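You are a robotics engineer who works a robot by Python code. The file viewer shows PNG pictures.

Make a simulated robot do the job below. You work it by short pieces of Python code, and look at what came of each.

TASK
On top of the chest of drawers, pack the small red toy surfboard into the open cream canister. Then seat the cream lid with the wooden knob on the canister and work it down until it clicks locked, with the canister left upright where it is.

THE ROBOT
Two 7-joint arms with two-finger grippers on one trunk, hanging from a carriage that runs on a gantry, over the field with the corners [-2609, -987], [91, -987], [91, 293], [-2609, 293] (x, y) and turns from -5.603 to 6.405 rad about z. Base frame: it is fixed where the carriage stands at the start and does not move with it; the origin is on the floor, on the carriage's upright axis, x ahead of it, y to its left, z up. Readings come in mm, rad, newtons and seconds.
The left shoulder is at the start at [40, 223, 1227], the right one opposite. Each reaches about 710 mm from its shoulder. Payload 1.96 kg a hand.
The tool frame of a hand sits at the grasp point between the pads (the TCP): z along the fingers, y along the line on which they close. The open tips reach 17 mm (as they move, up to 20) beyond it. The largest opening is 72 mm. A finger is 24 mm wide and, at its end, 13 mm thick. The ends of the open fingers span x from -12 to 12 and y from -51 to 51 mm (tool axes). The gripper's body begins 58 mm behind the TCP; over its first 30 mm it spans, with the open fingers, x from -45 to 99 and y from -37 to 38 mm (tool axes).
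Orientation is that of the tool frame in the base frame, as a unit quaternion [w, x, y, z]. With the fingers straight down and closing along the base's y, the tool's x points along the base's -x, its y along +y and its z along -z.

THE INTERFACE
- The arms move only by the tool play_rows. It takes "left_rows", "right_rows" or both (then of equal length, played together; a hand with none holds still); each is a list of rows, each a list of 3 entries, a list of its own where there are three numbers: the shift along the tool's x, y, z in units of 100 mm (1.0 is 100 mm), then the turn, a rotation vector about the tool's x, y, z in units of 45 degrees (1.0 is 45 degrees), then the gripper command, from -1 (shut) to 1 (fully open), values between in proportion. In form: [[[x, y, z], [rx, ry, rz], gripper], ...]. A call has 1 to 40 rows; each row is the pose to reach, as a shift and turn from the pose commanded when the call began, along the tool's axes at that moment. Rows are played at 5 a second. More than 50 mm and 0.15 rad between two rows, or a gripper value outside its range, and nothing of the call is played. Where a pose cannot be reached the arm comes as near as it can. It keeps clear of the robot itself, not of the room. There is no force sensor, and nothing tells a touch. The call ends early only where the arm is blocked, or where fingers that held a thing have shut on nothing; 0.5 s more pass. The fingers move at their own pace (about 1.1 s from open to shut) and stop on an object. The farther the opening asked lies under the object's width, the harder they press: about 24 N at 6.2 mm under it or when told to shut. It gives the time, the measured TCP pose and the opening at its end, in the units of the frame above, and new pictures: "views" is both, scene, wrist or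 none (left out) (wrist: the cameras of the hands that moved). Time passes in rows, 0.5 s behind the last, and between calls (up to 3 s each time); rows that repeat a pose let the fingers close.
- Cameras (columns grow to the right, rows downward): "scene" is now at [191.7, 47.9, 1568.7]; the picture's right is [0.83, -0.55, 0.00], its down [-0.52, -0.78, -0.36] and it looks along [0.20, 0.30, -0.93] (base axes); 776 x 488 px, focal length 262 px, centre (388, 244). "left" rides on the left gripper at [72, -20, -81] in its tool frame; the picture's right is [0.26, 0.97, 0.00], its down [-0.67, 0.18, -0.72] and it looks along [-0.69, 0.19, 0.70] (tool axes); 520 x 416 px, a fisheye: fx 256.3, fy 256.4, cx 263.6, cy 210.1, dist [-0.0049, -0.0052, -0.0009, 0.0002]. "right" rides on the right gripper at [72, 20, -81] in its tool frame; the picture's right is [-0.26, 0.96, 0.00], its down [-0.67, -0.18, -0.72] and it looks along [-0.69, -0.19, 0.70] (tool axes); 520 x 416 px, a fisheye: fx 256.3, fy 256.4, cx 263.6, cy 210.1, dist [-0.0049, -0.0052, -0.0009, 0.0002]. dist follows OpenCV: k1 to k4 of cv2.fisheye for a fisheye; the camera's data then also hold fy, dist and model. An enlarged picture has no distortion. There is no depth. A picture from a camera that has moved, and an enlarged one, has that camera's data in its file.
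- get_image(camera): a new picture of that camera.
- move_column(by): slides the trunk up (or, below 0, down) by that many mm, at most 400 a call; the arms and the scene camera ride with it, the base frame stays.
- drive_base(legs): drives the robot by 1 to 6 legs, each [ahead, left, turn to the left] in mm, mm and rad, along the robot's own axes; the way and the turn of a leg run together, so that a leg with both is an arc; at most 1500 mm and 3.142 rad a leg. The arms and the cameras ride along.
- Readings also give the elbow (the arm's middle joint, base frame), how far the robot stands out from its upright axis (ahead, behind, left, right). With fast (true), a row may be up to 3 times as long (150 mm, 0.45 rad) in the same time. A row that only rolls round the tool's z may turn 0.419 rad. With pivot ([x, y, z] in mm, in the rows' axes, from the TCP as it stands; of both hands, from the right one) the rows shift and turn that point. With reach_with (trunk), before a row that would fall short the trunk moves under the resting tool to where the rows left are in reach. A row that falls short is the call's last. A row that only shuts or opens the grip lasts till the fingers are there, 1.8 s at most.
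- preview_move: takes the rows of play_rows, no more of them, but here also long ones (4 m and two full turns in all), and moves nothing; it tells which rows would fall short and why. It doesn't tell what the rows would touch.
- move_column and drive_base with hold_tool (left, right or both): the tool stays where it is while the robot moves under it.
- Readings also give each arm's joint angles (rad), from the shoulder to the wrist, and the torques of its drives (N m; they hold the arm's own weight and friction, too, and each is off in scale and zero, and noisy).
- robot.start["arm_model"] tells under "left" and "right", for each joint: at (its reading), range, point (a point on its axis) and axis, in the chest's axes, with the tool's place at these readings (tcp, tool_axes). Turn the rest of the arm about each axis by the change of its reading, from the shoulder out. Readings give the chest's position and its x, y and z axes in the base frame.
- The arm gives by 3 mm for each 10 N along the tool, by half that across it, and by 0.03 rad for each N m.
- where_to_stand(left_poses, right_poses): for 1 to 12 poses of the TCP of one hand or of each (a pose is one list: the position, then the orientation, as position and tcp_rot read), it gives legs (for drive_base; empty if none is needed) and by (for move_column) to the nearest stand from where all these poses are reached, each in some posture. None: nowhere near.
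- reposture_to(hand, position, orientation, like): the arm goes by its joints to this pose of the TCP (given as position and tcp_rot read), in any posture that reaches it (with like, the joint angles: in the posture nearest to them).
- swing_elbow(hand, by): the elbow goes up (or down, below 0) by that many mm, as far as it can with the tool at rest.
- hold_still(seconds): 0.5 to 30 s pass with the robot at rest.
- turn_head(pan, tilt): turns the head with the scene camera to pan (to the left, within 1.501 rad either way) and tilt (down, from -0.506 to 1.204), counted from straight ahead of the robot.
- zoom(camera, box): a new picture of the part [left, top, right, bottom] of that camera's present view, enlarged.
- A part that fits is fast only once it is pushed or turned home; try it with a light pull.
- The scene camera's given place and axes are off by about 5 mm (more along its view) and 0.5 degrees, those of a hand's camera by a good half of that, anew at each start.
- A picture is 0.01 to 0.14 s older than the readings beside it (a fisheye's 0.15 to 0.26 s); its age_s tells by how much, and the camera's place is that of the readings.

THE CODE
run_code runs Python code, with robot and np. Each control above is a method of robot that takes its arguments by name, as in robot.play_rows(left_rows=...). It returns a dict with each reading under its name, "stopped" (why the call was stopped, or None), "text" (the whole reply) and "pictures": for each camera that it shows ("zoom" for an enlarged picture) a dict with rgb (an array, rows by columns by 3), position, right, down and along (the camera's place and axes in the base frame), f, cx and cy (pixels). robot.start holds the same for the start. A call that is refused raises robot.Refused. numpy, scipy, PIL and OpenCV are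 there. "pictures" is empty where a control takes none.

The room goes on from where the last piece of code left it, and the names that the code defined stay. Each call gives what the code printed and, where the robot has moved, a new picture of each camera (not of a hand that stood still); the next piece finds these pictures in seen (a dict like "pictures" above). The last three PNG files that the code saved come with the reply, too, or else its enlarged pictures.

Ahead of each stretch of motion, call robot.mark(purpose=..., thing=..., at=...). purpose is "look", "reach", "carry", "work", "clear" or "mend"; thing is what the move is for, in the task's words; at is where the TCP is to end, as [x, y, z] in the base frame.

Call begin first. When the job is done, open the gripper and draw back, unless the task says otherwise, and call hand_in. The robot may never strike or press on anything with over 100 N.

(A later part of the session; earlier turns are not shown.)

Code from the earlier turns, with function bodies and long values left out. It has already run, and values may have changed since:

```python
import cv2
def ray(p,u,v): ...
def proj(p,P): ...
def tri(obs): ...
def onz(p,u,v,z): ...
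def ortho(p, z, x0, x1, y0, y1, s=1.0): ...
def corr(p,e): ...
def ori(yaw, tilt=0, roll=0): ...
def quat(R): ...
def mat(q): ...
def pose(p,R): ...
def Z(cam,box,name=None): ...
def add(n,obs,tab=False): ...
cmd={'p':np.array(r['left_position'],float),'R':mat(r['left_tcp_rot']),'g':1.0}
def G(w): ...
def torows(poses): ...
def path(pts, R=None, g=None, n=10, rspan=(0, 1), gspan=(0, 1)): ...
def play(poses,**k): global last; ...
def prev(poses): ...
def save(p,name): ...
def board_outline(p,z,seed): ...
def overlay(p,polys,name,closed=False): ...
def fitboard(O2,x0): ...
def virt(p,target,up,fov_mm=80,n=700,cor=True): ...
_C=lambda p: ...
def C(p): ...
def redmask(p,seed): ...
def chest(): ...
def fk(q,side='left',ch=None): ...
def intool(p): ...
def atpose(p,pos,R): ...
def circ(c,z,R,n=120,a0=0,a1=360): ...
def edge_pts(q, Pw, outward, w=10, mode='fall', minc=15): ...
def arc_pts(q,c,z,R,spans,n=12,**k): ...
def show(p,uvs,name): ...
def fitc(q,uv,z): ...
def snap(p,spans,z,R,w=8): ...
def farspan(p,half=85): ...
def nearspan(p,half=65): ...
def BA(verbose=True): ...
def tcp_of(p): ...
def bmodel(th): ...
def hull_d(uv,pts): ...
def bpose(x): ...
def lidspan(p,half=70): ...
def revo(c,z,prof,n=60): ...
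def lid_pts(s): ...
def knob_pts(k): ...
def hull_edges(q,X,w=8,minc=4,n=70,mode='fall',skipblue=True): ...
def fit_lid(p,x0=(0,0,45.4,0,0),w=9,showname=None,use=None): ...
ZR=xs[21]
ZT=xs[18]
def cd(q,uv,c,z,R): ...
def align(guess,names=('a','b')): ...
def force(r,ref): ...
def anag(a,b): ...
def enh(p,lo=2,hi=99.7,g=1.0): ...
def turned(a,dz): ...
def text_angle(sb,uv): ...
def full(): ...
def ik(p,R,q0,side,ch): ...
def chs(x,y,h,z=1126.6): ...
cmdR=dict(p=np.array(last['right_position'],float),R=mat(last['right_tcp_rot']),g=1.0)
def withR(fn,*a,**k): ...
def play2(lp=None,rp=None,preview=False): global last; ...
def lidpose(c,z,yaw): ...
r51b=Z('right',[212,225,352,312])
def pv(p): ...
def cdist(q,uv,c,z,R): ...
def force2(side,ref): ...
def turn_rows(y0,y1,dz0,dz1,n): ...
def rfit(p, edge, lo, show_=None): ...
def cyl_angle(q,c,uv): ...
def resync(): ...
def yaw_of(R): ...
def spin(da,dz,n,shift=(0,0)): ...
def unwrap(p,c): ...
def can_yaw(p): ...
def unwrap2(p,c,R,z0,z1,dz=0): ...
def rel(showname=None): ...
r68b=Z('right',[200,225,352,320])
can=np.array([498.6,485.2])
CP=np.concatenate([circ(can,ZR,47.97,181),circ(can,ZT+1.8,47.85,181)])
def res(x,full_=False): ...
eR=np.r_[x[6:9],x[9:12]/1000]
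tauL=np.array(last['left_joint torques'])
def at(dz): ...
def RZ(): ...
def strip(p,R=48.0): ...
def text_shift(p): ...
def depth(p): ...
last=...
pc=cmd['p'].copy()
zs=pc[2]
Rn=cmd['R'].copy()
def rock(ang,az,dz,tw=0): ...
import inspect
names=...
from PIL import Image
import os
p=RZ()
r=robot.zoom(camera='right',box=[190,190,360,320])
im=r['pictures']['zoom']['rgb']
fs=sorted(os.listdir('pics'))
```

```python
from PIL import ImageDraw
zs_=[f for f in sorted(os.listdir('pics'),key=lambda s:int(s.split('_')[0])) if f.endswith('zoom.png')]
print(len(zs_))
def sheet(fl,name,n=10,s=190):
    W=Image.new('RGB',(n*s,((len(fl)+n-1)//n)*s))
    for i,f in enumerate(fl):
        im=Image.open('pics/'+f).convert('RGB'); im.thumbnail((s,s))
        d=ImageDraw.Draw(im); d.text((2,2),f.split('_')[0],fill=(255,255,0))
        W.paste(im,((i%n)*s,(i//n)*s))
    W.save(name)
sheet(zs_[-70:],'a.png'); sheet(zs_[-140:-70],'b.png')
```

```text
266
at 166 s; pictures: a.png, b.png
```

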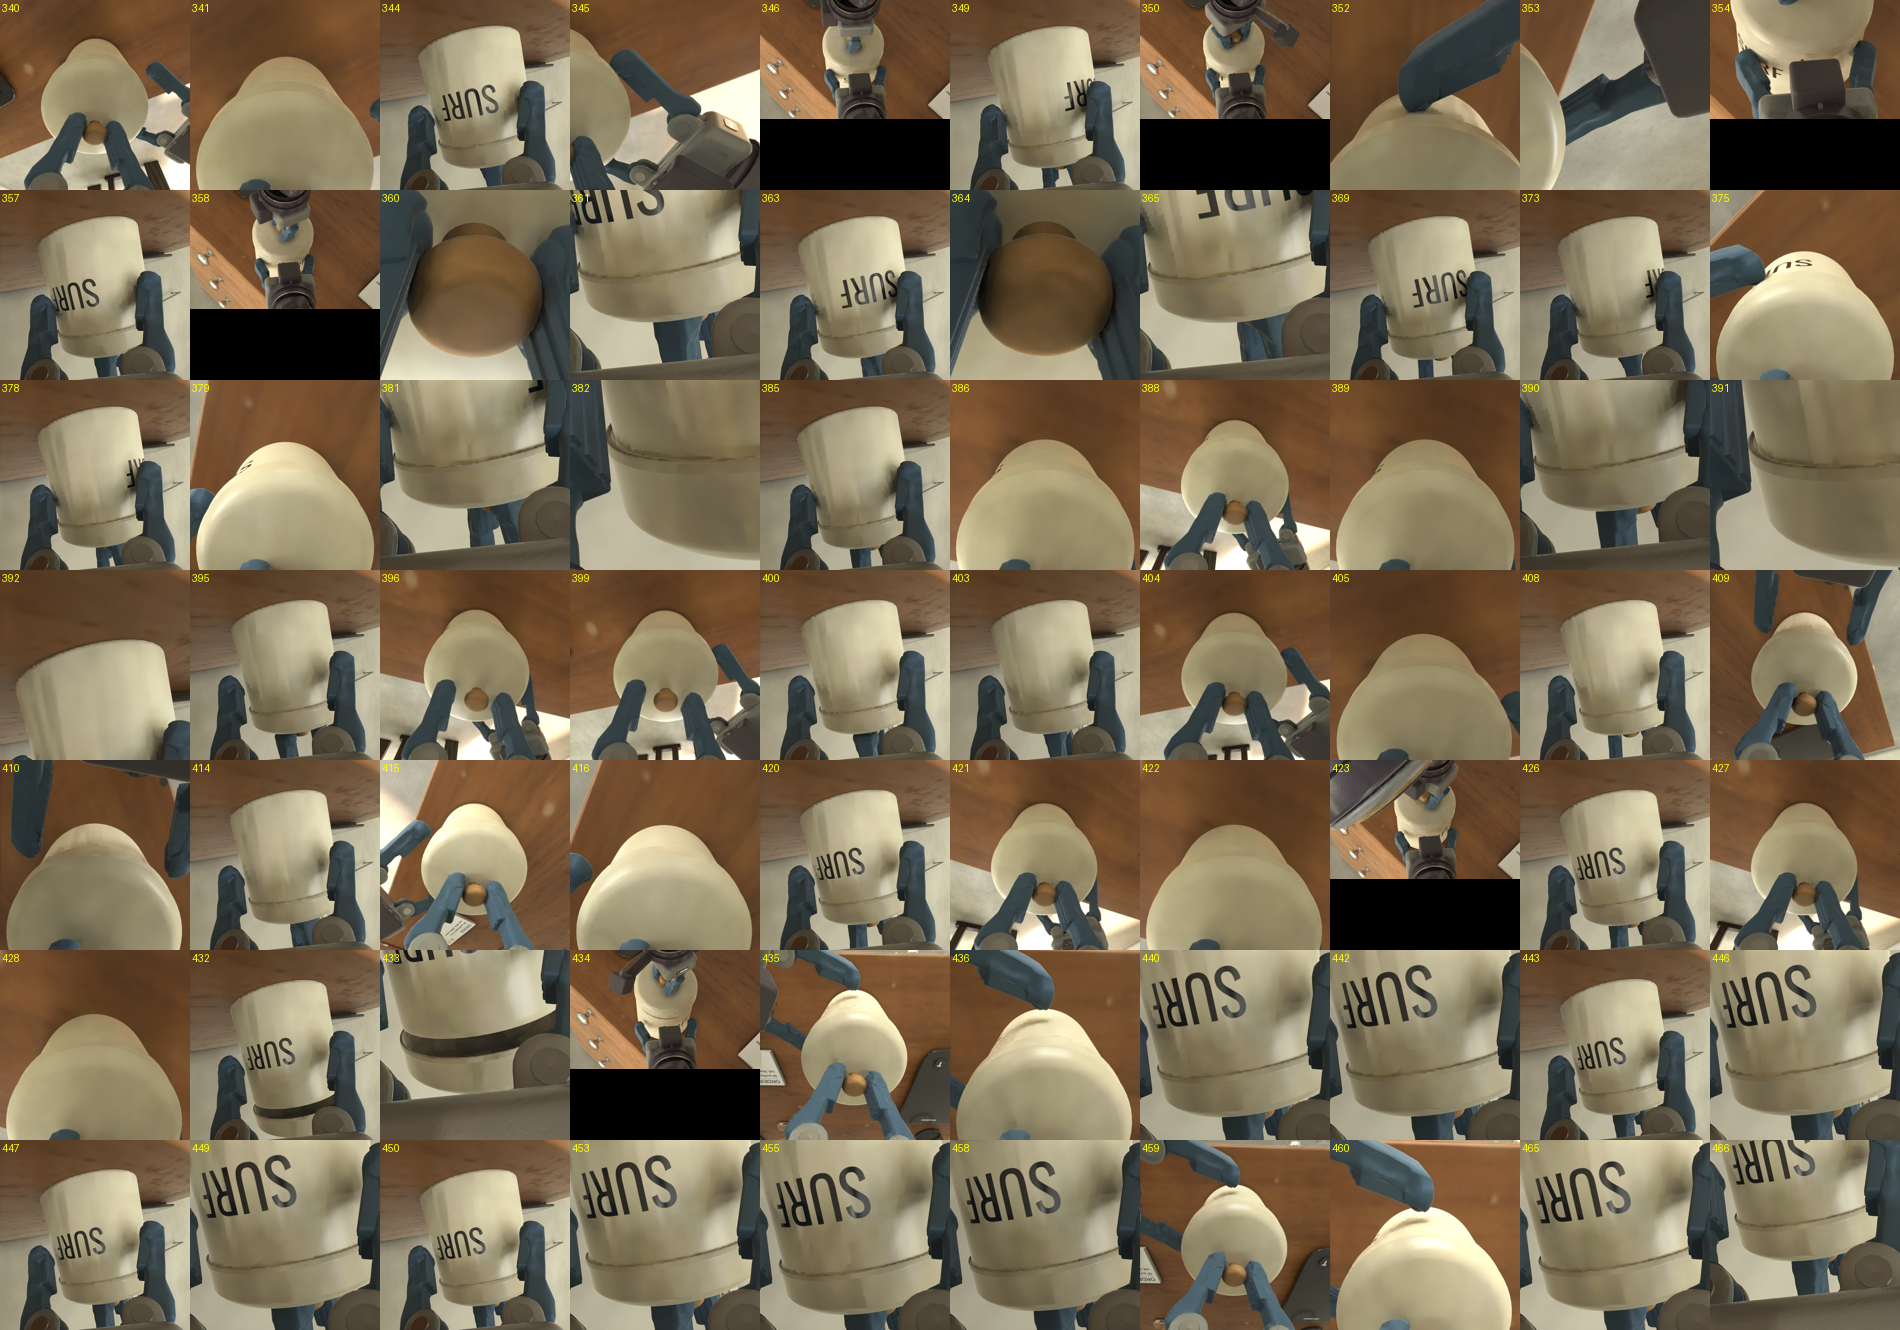

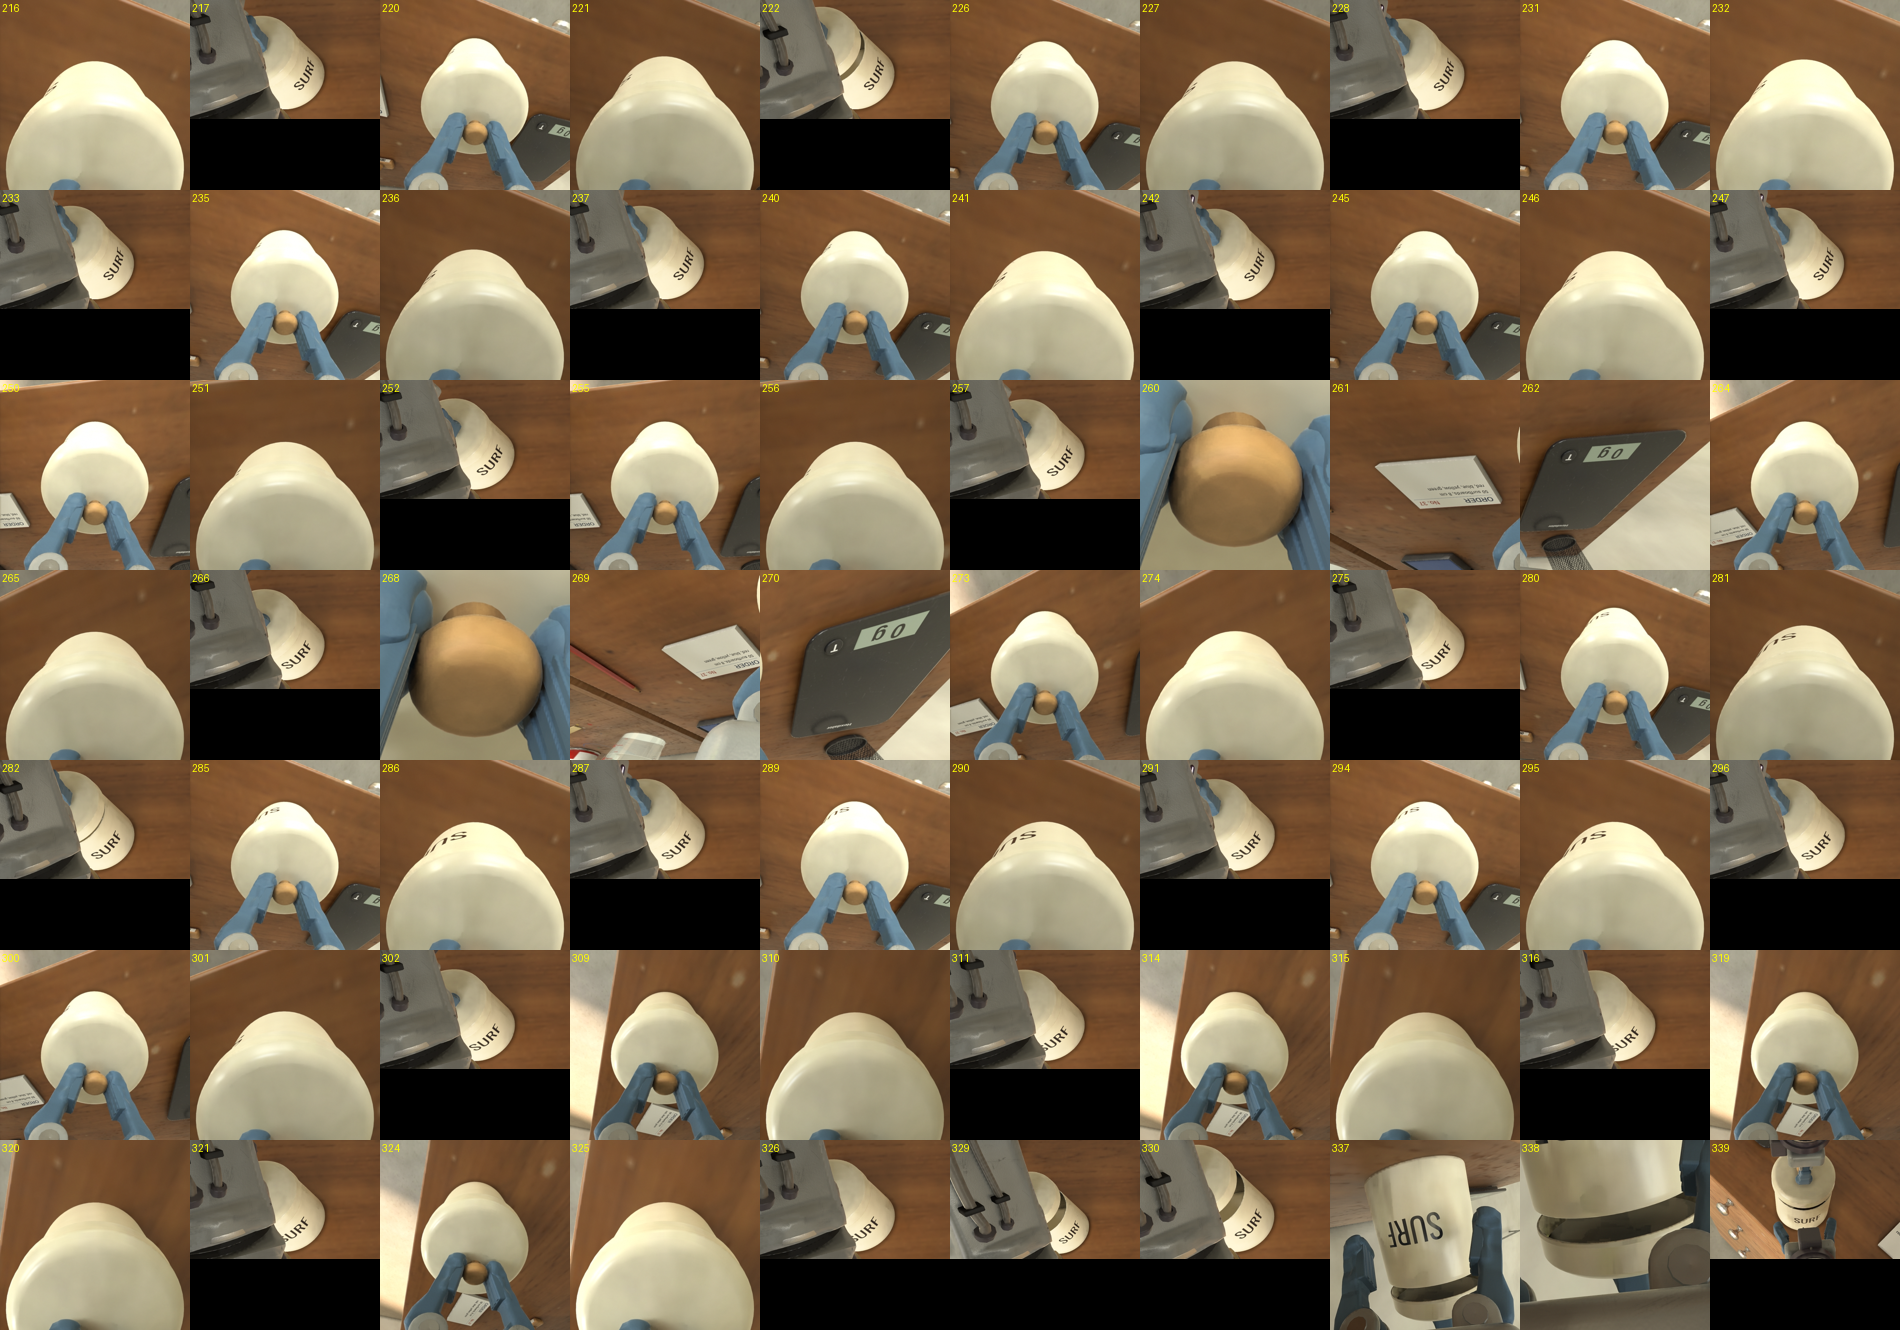

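```python
W=Image.new('RGB',(2080,1040))
for i,f in enumerate(['338_zoom.png','433_zoom.png']):
    a=np.array(Image.open('pics/'+f).convert('RGB'))[::-1,::-1].astype(float)
    a=(255*(a/255)**0.6).astype(np.uint8)
    W.paste(Image.fromarray(a).resize((1040,1040),Image.LANCZOS),(i*1040,0))
W.save('a.png')
```

```text
at 166 s; pictures: none, as the robot has not moved
```

View /workdir/runs/start0/a.png

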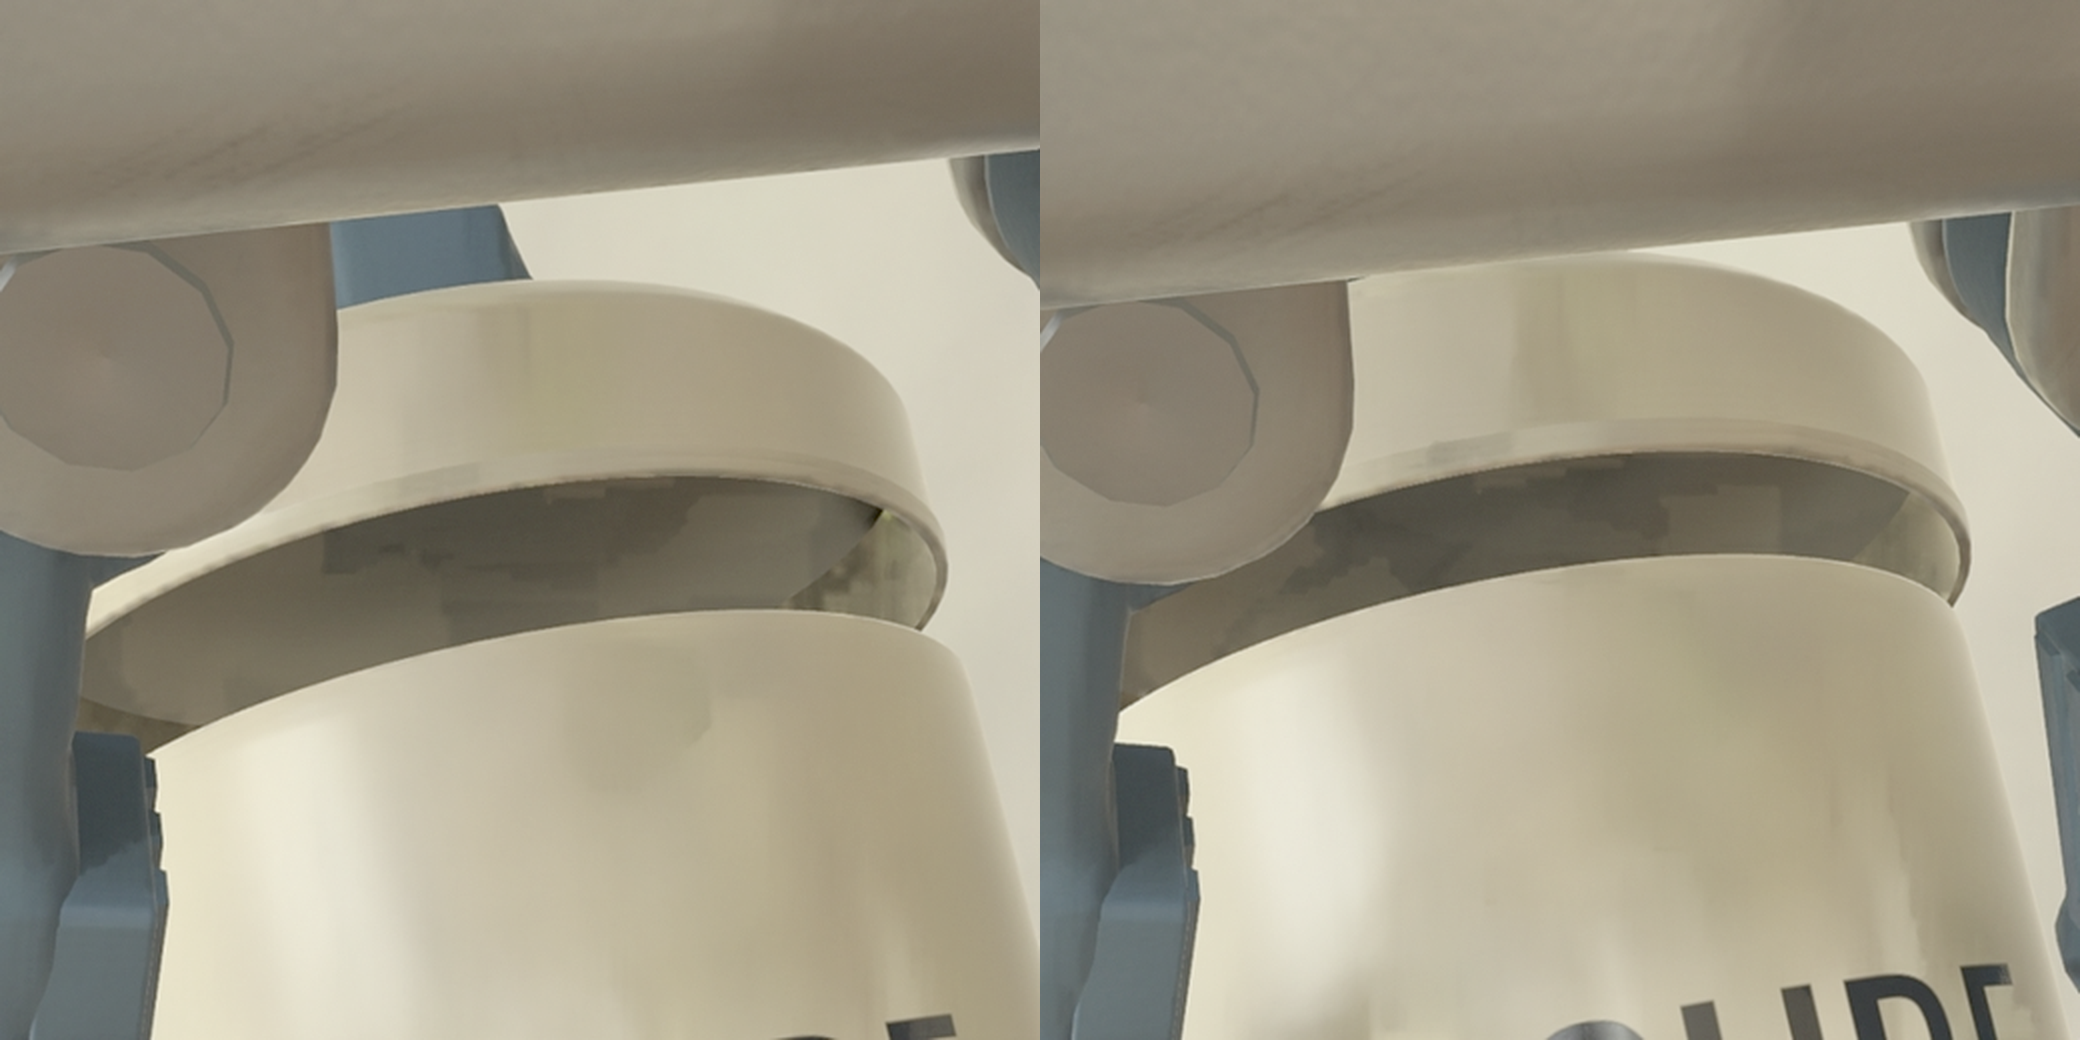

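```python
print(pc,zs,at(0))
robot.mark(purpose='work',thing='cream lid with the wooden knob',at=[float(x) for x in at(4)[0]])
r=play2([at(d) for d in (-5,-2,0,1,2.5,4)])
print(force2('left',tauL))
p=RZ(); print(depth(p),can_yaw(p))
Z('right',[150,50,390,300],'z0.png')
print(robot.start['arm_model']['right'])
```

```text
[497.068 483.603 925.811] 925.8110521534438 (array([497.068, 483.603, 925.811]), array([[-0.97 ,  0.242,  0.   ],
       [ 0.242,  0.97 ,  0.   ],
       [ 0.   ,  0.   , -1.   ]]), -1)
left cmd [497.068 483.603 929.811] meas [496.7, 485.2, 929.5] fk [496.712 484.646 930.342] rot err [-0.086  0.241  0.114] w 16.7
  q [2.553, 0.052, -0.188, 2.018, -0.073, -0.538, -0.199] tau [10.33, -2.23, -0.24, -3.71, -0.04, -0.22, -0.1] elbow [336.4, 477.8, 1320.3]
right cmd [464.132 443.593 858.181] meas [463.5, 443.5, 858.5] fk [464.173 444.403 859.42 ] rot err [0. 0. 0.] w 72.2
  q [1.52, -0.291, 1.089, 1.433, 0.272, 0.532, -1.126] tau [10.05, -0.41, 6.01, -0.6, -1.35, 0.35, 0.03] elbow [336.2, 103.3, 1097.8]
view 77 t 167.5 chest [84.5, 280.3, 1122.8]
[ 1.171  0.131 -3.52 ]
[9.94, 9.82, 9.13] (0.88, -10.100000000000001)
{'at': [2.48395, -0.09756, 1.22365, 1.6345, 1.02992, -0.87424, 0.24574], 'range': [[-1.15192, 2.96706], [-0.40143, 2.56563], [-2.56563, 2.56563], [0.03491, 2.51327], [-1.46608, 1.46608], [-2.00713, 2.00713], [-3.00197, 3.00197]], 'point': [[40.0, -157.9, 0.0], [40.0, -222.7, 0.0], [87.6, -215.1, 61.6], [204.4, -171.3, 197.5], [257.2, 22.3, 151.5], [308.9, 35.3, 107.1], [309.0, 35.3, 52.1]], 'axis': [[0.0, -1.0, 0.0], [0.7915, 0.0, -0.6112], [0.6083, 0.0974, 0.7877], [-0.7645, 0.3386, 0.5485], [-0.6206, -0.1568, -0.7683], [0.2444, -0.9697, 0.0005], [0.0019, 0.0, -1.0]], 'slides': [False, False, False, False, False, False, False], 'tcp': [309.2, 35.3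, -65.9], 'tool_axes': [[-1.0, -0.0011, -0.0019], [-0.0011, 1.0, 0.0], [0.0019, 0.0, -1.0]]}
at 168 s; pictures: scene, left, z0.png.png
```

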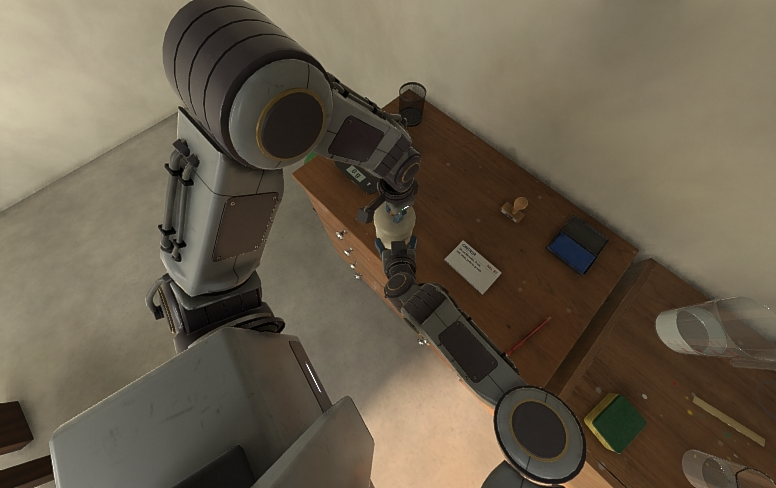

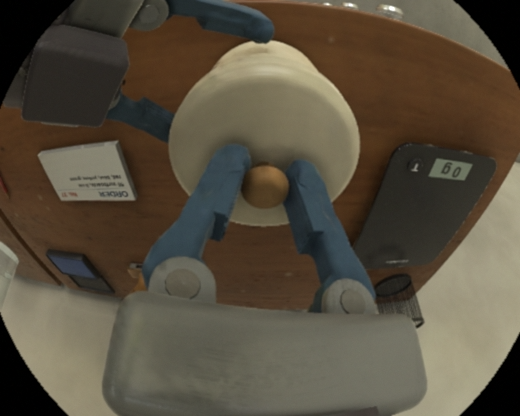

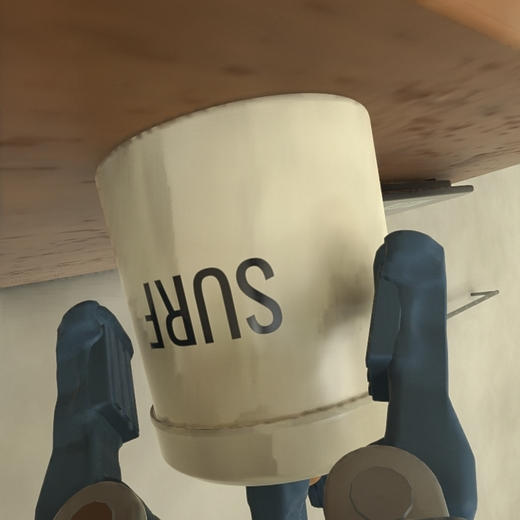

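```python
fs=[f for f in sorted(os.listdir('pics'),key=lambda s:int(s.split('_')[0])) if f.endswith('zoom.png')]
print(fs[-6:])
A=np.array(Image.open('pics/465_zoom.png').convert('L')); B=np.array(Image.open('pics/'+fs[-2]).convert('L'))
Image.fromarray(np.dstack([A,B,B])[::-1,::-1]).resize((1040,1040),Image.LANCZOS).save('cmp1.png')
print(rel())
```

```text
['459_zoom.png', '460_zoom.png', '465_zoom.png', '466_zoom.png', '468_zoom.png', '469_zoom.png']
lid base centre in tool [-0.927  0.614 43.872] tilt deg [ 0.038 -0.761] rms px 0.189732264841723 50 13
({'position': array([ 423. ,  483.5, 1011.7]), 'right': array([-0.022,  1.   , -0.001]), 'down': array([0.703, 0.016, 0.712]), 'along': array([ 0.711,  0.015, -0.703]), 'f': 361.2, 'cx': 256.2, 'cy': 402.9, 'age_s': 0.169, 'rgb': array([[[ 85,  86,  72],
        [ 87,  88,  74],
        [ 86,  86,  74],
        ...,
        [164, 157, 139],
        [163, 157, 140],
        [163, 157, 139]],

       [[ 86,  87,  73],
        [ 87,  87,  74],
        [ 87,  86,  75],
        ...,
        [165, 158, 139],
        [165, 158, 140],
        [164, 157, 140]],

       [[ 86,  87,  73],
        [ 87,  87,  74],
        [ 87,  86,  74],
        ...,
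        [167, 160, 142],
        [164, 158, 139],
        [165, 159, 140]],

       ...,

       [[105,  80,  59],
        [103,  78,  57],
        [105,  80,  58],
        ...,
        [114,  88,  62],
        [115,  89,  62],
        [116,  89,  64]],

       [[106,  81,  59],
        [106,  82,  59],
        [108,  83,  60],
        ...,
        [116,  90,  64],
        [116,  90,  64],
        [116,  89,  63]],

       [[106,  80,  59],
        [108,  83,  60],
        [107,  82,  59],
        ...,
        [116,  90,  64],
        [115,  89,  63],
        [115,  87,  62]]], shape=(520, 520, 3), dtype=uint8), 'cam': 'left', 'view': 77}, {'position': array([ 423. ,  483.5, 1011.7]), 'right': array([-0.022,  1.   , -0.001]), 'down': array([0.703, 0.016, 0.712]), 'along': array([ 0.711,  0.015, -0.703]), 'f': 597.9, 'cx': 255.1, 'cy': 647.8, 'age_s': 0.169, 'rgb': array([[[ 52,  64,  65],
        [ 53,  66,  68],
        [ 53,  65,  68],
        ...,
        [186, 175, 156],
        [184, 173, 154],
        [185, 175, 155]],

       [[ 53,  65,  65],
        [ 53,  65,  66],
        [ 53,  65,  67],
        ...,
        [184, 173, 152],
        [183, 172, 152],
        [181, 169, 149]],

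       [[ 53,  65,  65],
        [ 52,  64,  66],
        [ 53,  65,  67],
        ...,
        [178, 167, 145],
        [179, 167, 146],
        [177, 164, 145]],

       ...,

       [[ 96,  65,  41],
        [ 98,  66,  41],
        [ 99,  67,  41],
        ...,
        [111,  73,  43],
        [110,  73,  43],
        [112,  74,  44]],

       [[ 94,  65,  41],
        [ 98,  67,  42],
        [ 98,  67,  41],
        ...,
        [111,  74,  44],
        [110,  74,  43],
        [111,  74,  44]],

       [[ 93,  66,  41],
        [ 96,  67,  42],
        [ 98,  67,  42],
        ...,
        [110,  72,  43],
        [110,  73,  43],
        [109,  73,  43]]], shape=(520, 520, 3), dtype=uint8), 'cam': 'left', 'view': 77}, array([-0.927,  0.614, 43.872,  0.001, -0.013]))
at 168 s; pictures: cmp1.png
```

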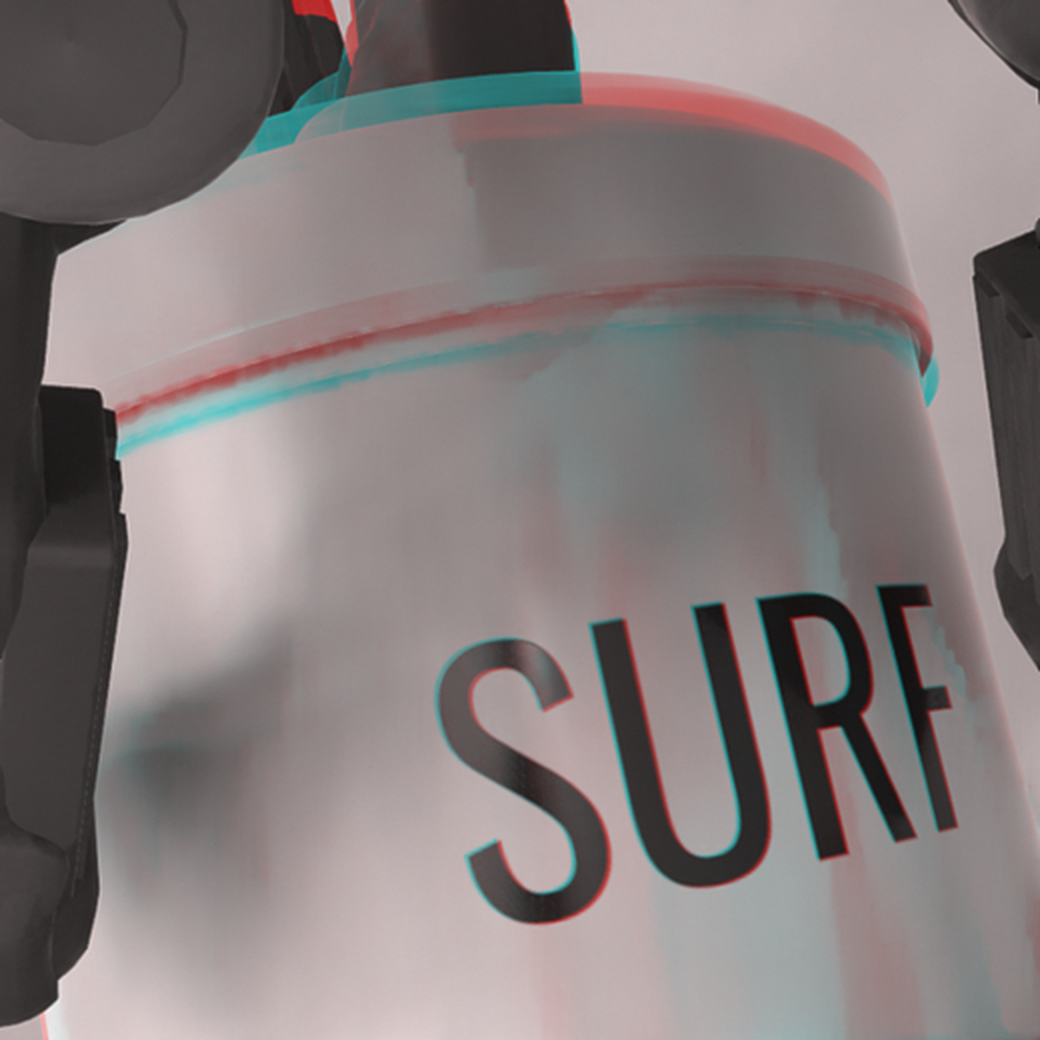

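```python
from scipy.spatial.transform import Rotation as Rot
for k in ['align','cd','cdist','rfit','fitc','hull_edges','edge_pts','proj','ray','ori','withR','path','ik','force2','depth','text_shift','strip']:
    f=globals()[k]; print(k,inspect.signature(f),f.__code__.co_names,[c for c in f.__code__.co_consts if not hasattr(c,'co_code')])
Rlev=Rn@Rot.from_rotvec([0.0133,0,0]).as_matrix()
robot.mark(purpose='mend',thing='cream lid with the wooden knob',at=[float(pc[0]),float(pc[1]),float(zs+30)])
ps=[]
for i,d in enumerate((6,10,15,21,27,30)):
    f=min(1,(i+1)/3)
    ps.append((at(d)[0],Rn@Rot.from_rotvec([0.0133*f,0,0]).as_matrix(),-1))
r=play2(ps)
print(force2('left',tauL))
p=RZ(); Image.fromarray(p['rgb'][::-1,::-1]).resize((1040,1040),Image.LANCZOS).save('cmp2.png')
```

```text
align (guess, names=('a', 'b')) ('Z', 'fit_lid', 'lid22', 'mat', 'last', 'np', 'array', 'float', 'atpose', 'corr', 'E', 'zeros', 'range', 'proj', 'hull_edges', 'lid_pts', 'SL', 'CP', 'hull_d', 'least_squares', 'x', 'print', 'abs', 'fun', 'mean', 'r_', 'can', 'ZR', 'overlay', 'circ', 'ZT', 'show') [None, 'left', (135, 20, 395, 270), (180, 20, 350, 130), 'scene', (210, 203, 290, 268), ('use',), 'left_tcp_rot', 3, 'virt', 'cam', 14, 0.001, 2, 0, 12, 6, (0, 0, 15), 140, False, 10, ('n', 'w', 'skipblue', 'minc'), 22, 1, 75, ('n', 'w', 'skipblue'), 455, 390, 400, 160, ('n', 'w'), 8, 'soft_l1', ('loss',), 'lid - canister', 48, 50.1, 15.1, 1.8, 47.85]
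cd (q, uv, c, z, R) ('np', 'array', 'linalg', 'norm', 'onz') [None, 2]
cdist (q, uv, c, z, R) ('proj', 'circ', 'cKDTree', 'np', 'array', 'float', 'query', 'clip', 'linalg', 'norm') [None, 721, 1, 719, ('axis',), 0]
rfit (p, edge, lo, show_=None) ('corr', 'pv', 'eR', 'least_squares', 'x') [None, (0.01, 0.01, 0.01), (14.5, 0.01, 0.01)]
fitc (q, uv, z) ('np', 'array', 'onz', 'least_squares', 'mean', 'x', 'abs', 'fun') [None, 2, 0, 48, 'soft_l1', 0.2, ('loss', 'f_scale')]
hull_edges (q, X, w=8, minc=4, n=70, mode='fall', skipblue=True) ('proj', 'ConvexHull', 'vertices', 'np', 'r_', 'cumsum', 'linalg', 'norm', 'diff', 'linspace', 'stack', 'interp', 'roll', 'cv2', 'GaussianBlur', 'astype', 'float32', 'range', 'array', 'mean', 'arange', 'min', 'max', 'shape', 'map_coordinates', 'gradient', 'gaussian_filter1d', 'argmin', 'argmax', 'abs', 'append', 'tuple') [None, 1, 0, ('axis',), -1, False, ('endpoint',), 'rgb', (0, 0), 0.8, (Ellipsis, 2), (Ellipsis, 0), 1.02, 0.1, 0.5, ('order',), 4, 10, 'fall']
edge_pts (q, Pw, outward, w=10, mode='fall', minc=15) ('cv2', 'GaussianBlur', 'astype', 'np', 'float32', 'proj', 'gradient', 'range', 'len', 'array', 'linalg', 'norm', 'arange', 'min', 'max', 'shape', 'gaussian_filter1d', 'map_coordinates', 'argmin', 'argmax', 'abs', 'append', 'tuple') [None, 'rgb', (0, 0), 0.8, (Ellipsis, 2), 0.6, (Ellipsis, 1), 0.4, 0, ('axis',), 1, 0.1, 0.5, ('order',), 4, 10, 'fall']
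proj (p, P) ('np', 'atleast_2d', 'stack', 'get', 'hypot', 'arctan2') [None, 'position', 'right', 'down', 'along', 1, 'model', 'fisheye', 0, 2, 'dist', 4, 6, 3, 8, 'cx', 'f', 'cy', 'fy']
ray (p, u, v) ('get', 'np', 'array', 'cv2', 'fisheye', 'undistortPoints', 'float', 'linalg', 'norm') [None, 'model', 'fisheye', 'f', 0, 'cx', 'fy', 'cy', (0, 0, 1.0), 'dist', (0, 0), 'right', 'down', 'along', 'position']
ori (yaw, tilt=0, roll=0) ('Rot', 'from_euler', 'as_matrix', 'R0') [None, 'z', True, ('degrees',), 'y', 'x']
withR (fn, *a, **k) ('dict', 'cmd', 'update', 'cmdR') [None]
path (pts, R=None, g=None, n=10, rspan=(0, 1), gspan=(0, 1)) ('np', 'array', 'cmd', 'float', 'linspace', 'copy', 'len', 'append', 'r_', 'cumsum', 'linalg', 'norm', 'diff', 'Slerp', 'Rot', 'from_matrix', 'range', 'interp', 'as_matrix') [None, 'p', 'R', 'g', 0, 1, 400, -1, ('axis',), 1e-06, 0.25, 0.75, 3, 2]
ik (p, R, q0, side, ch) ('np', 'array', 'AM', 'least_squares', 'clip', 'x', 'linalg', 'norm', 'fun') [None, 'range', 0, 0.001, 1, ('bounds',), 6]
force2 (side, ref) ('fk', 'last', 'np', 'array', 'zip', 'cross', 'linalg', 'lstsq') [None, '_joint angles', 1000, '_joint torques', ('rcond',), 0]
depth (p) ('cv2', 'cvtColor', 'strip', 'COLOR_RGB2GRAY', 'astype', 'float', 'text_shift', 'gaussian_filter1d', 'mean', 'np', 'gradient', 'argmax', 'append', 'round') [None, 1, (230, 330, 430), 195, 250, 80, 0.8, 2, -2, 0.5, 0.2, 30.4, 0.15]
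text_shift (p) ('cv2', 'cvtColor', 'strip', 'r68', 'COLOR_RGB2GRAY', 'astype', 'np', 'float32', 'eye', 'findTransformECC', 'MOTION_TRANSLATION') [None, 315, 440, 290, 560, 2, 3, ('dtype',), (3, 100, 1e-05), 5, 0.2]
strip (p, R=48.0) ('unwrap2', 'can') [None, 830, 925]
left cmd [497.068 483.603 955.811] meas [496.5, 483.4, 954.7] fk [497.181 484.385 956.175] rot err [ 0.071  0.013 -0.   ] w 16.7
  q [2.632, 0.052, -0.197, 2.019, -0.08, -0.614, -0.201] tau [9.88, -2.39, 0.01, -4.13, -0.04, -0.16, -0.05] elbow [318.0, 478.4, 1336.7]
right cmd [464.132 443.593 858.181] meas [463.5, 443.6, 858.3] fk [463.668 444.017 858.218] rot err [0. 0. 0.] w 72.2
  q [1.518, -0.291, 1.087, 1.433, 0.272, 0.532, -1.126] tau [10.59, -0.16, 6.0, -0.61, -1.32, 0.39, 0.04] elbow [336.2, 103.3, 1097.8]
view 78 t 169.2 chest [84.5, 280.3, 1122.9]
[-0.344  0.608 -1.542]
at 169 s; pictures: scene, left, cmp2.png
```

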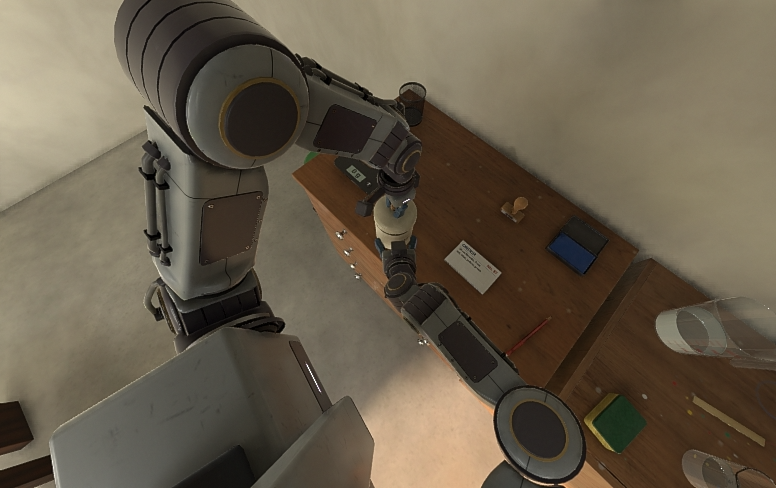

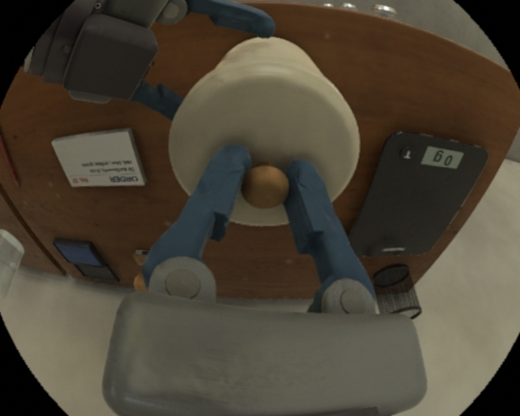

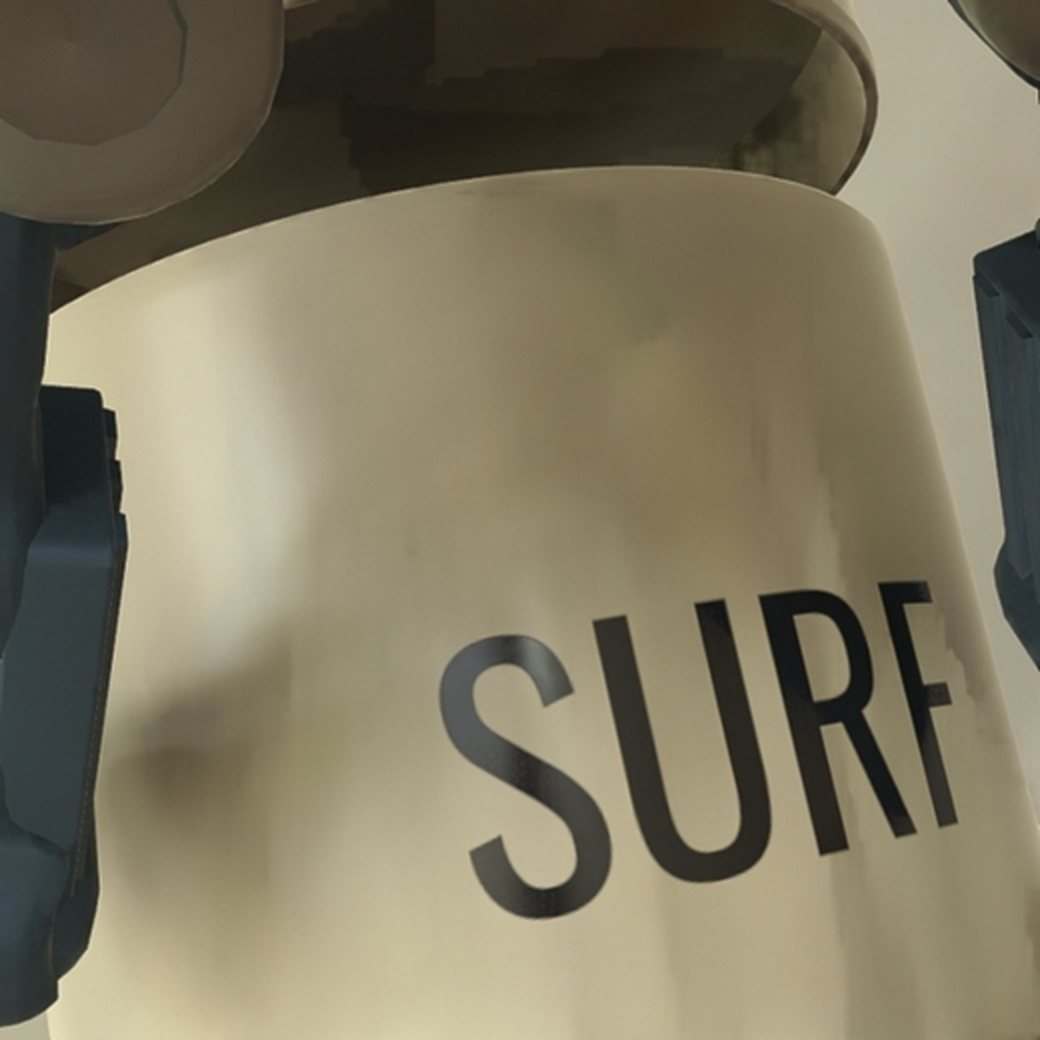

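```python
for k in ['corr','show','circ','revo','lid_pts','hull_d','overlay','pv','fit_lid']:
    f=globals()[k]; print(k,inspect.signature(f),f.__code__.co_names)
print(can,ZR,ZT,eR if 'eR' in globals() else None)
print(np.array(CP).shape, CP if len(CP)<20 else '')
pr=robot.zoom(camera='right',box=[190,170,360,320])['pictures']['zoom']
pl=robot.zoom(camera='left',box=[160,20,370,200])['pictures']['zoom']
psn=robot.zoom(camera='scene',box=[355,195,435,262])['pictures']['zoom']
for n,q in (('r',pr),('l',pl),('s',psn)):
    Image.fromarray(q['rgb']).resize((q['rgb'].shape[1]*2,q['rgb'].shape[0]*2),Image.LANCZOS).save(f'm_{n}.png')
```

```text
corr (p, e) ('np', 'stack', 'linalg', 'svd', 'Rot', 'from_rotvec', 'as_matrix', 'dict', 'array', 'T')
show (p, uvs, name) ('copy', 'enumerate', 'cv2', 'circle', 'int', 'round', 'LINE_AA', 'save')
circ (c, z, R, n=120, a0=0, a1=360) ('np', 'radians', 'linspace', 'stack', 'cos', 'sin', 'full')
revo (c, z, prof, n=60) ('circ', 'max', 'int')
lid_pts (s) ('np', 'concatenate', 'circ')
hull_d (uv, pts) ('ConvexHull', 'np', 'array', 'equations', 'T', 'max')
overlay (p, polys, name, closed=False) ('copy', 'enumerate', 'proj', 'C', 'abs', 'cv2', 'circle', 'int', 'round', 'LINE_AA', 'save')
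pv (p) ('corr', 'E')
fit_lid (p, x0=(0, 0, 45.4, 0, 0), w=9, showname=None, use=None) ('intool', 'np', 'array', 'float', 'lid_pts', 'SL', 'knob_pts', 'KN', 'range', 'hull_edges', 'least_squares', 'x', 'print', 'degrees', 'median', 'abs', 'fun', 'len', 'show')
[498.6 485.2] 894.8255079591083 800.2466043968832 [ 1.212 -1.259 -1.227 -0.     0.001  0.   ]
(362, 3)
at 169 s; pictures: m_r.png, m_l.png, m_s.png
```

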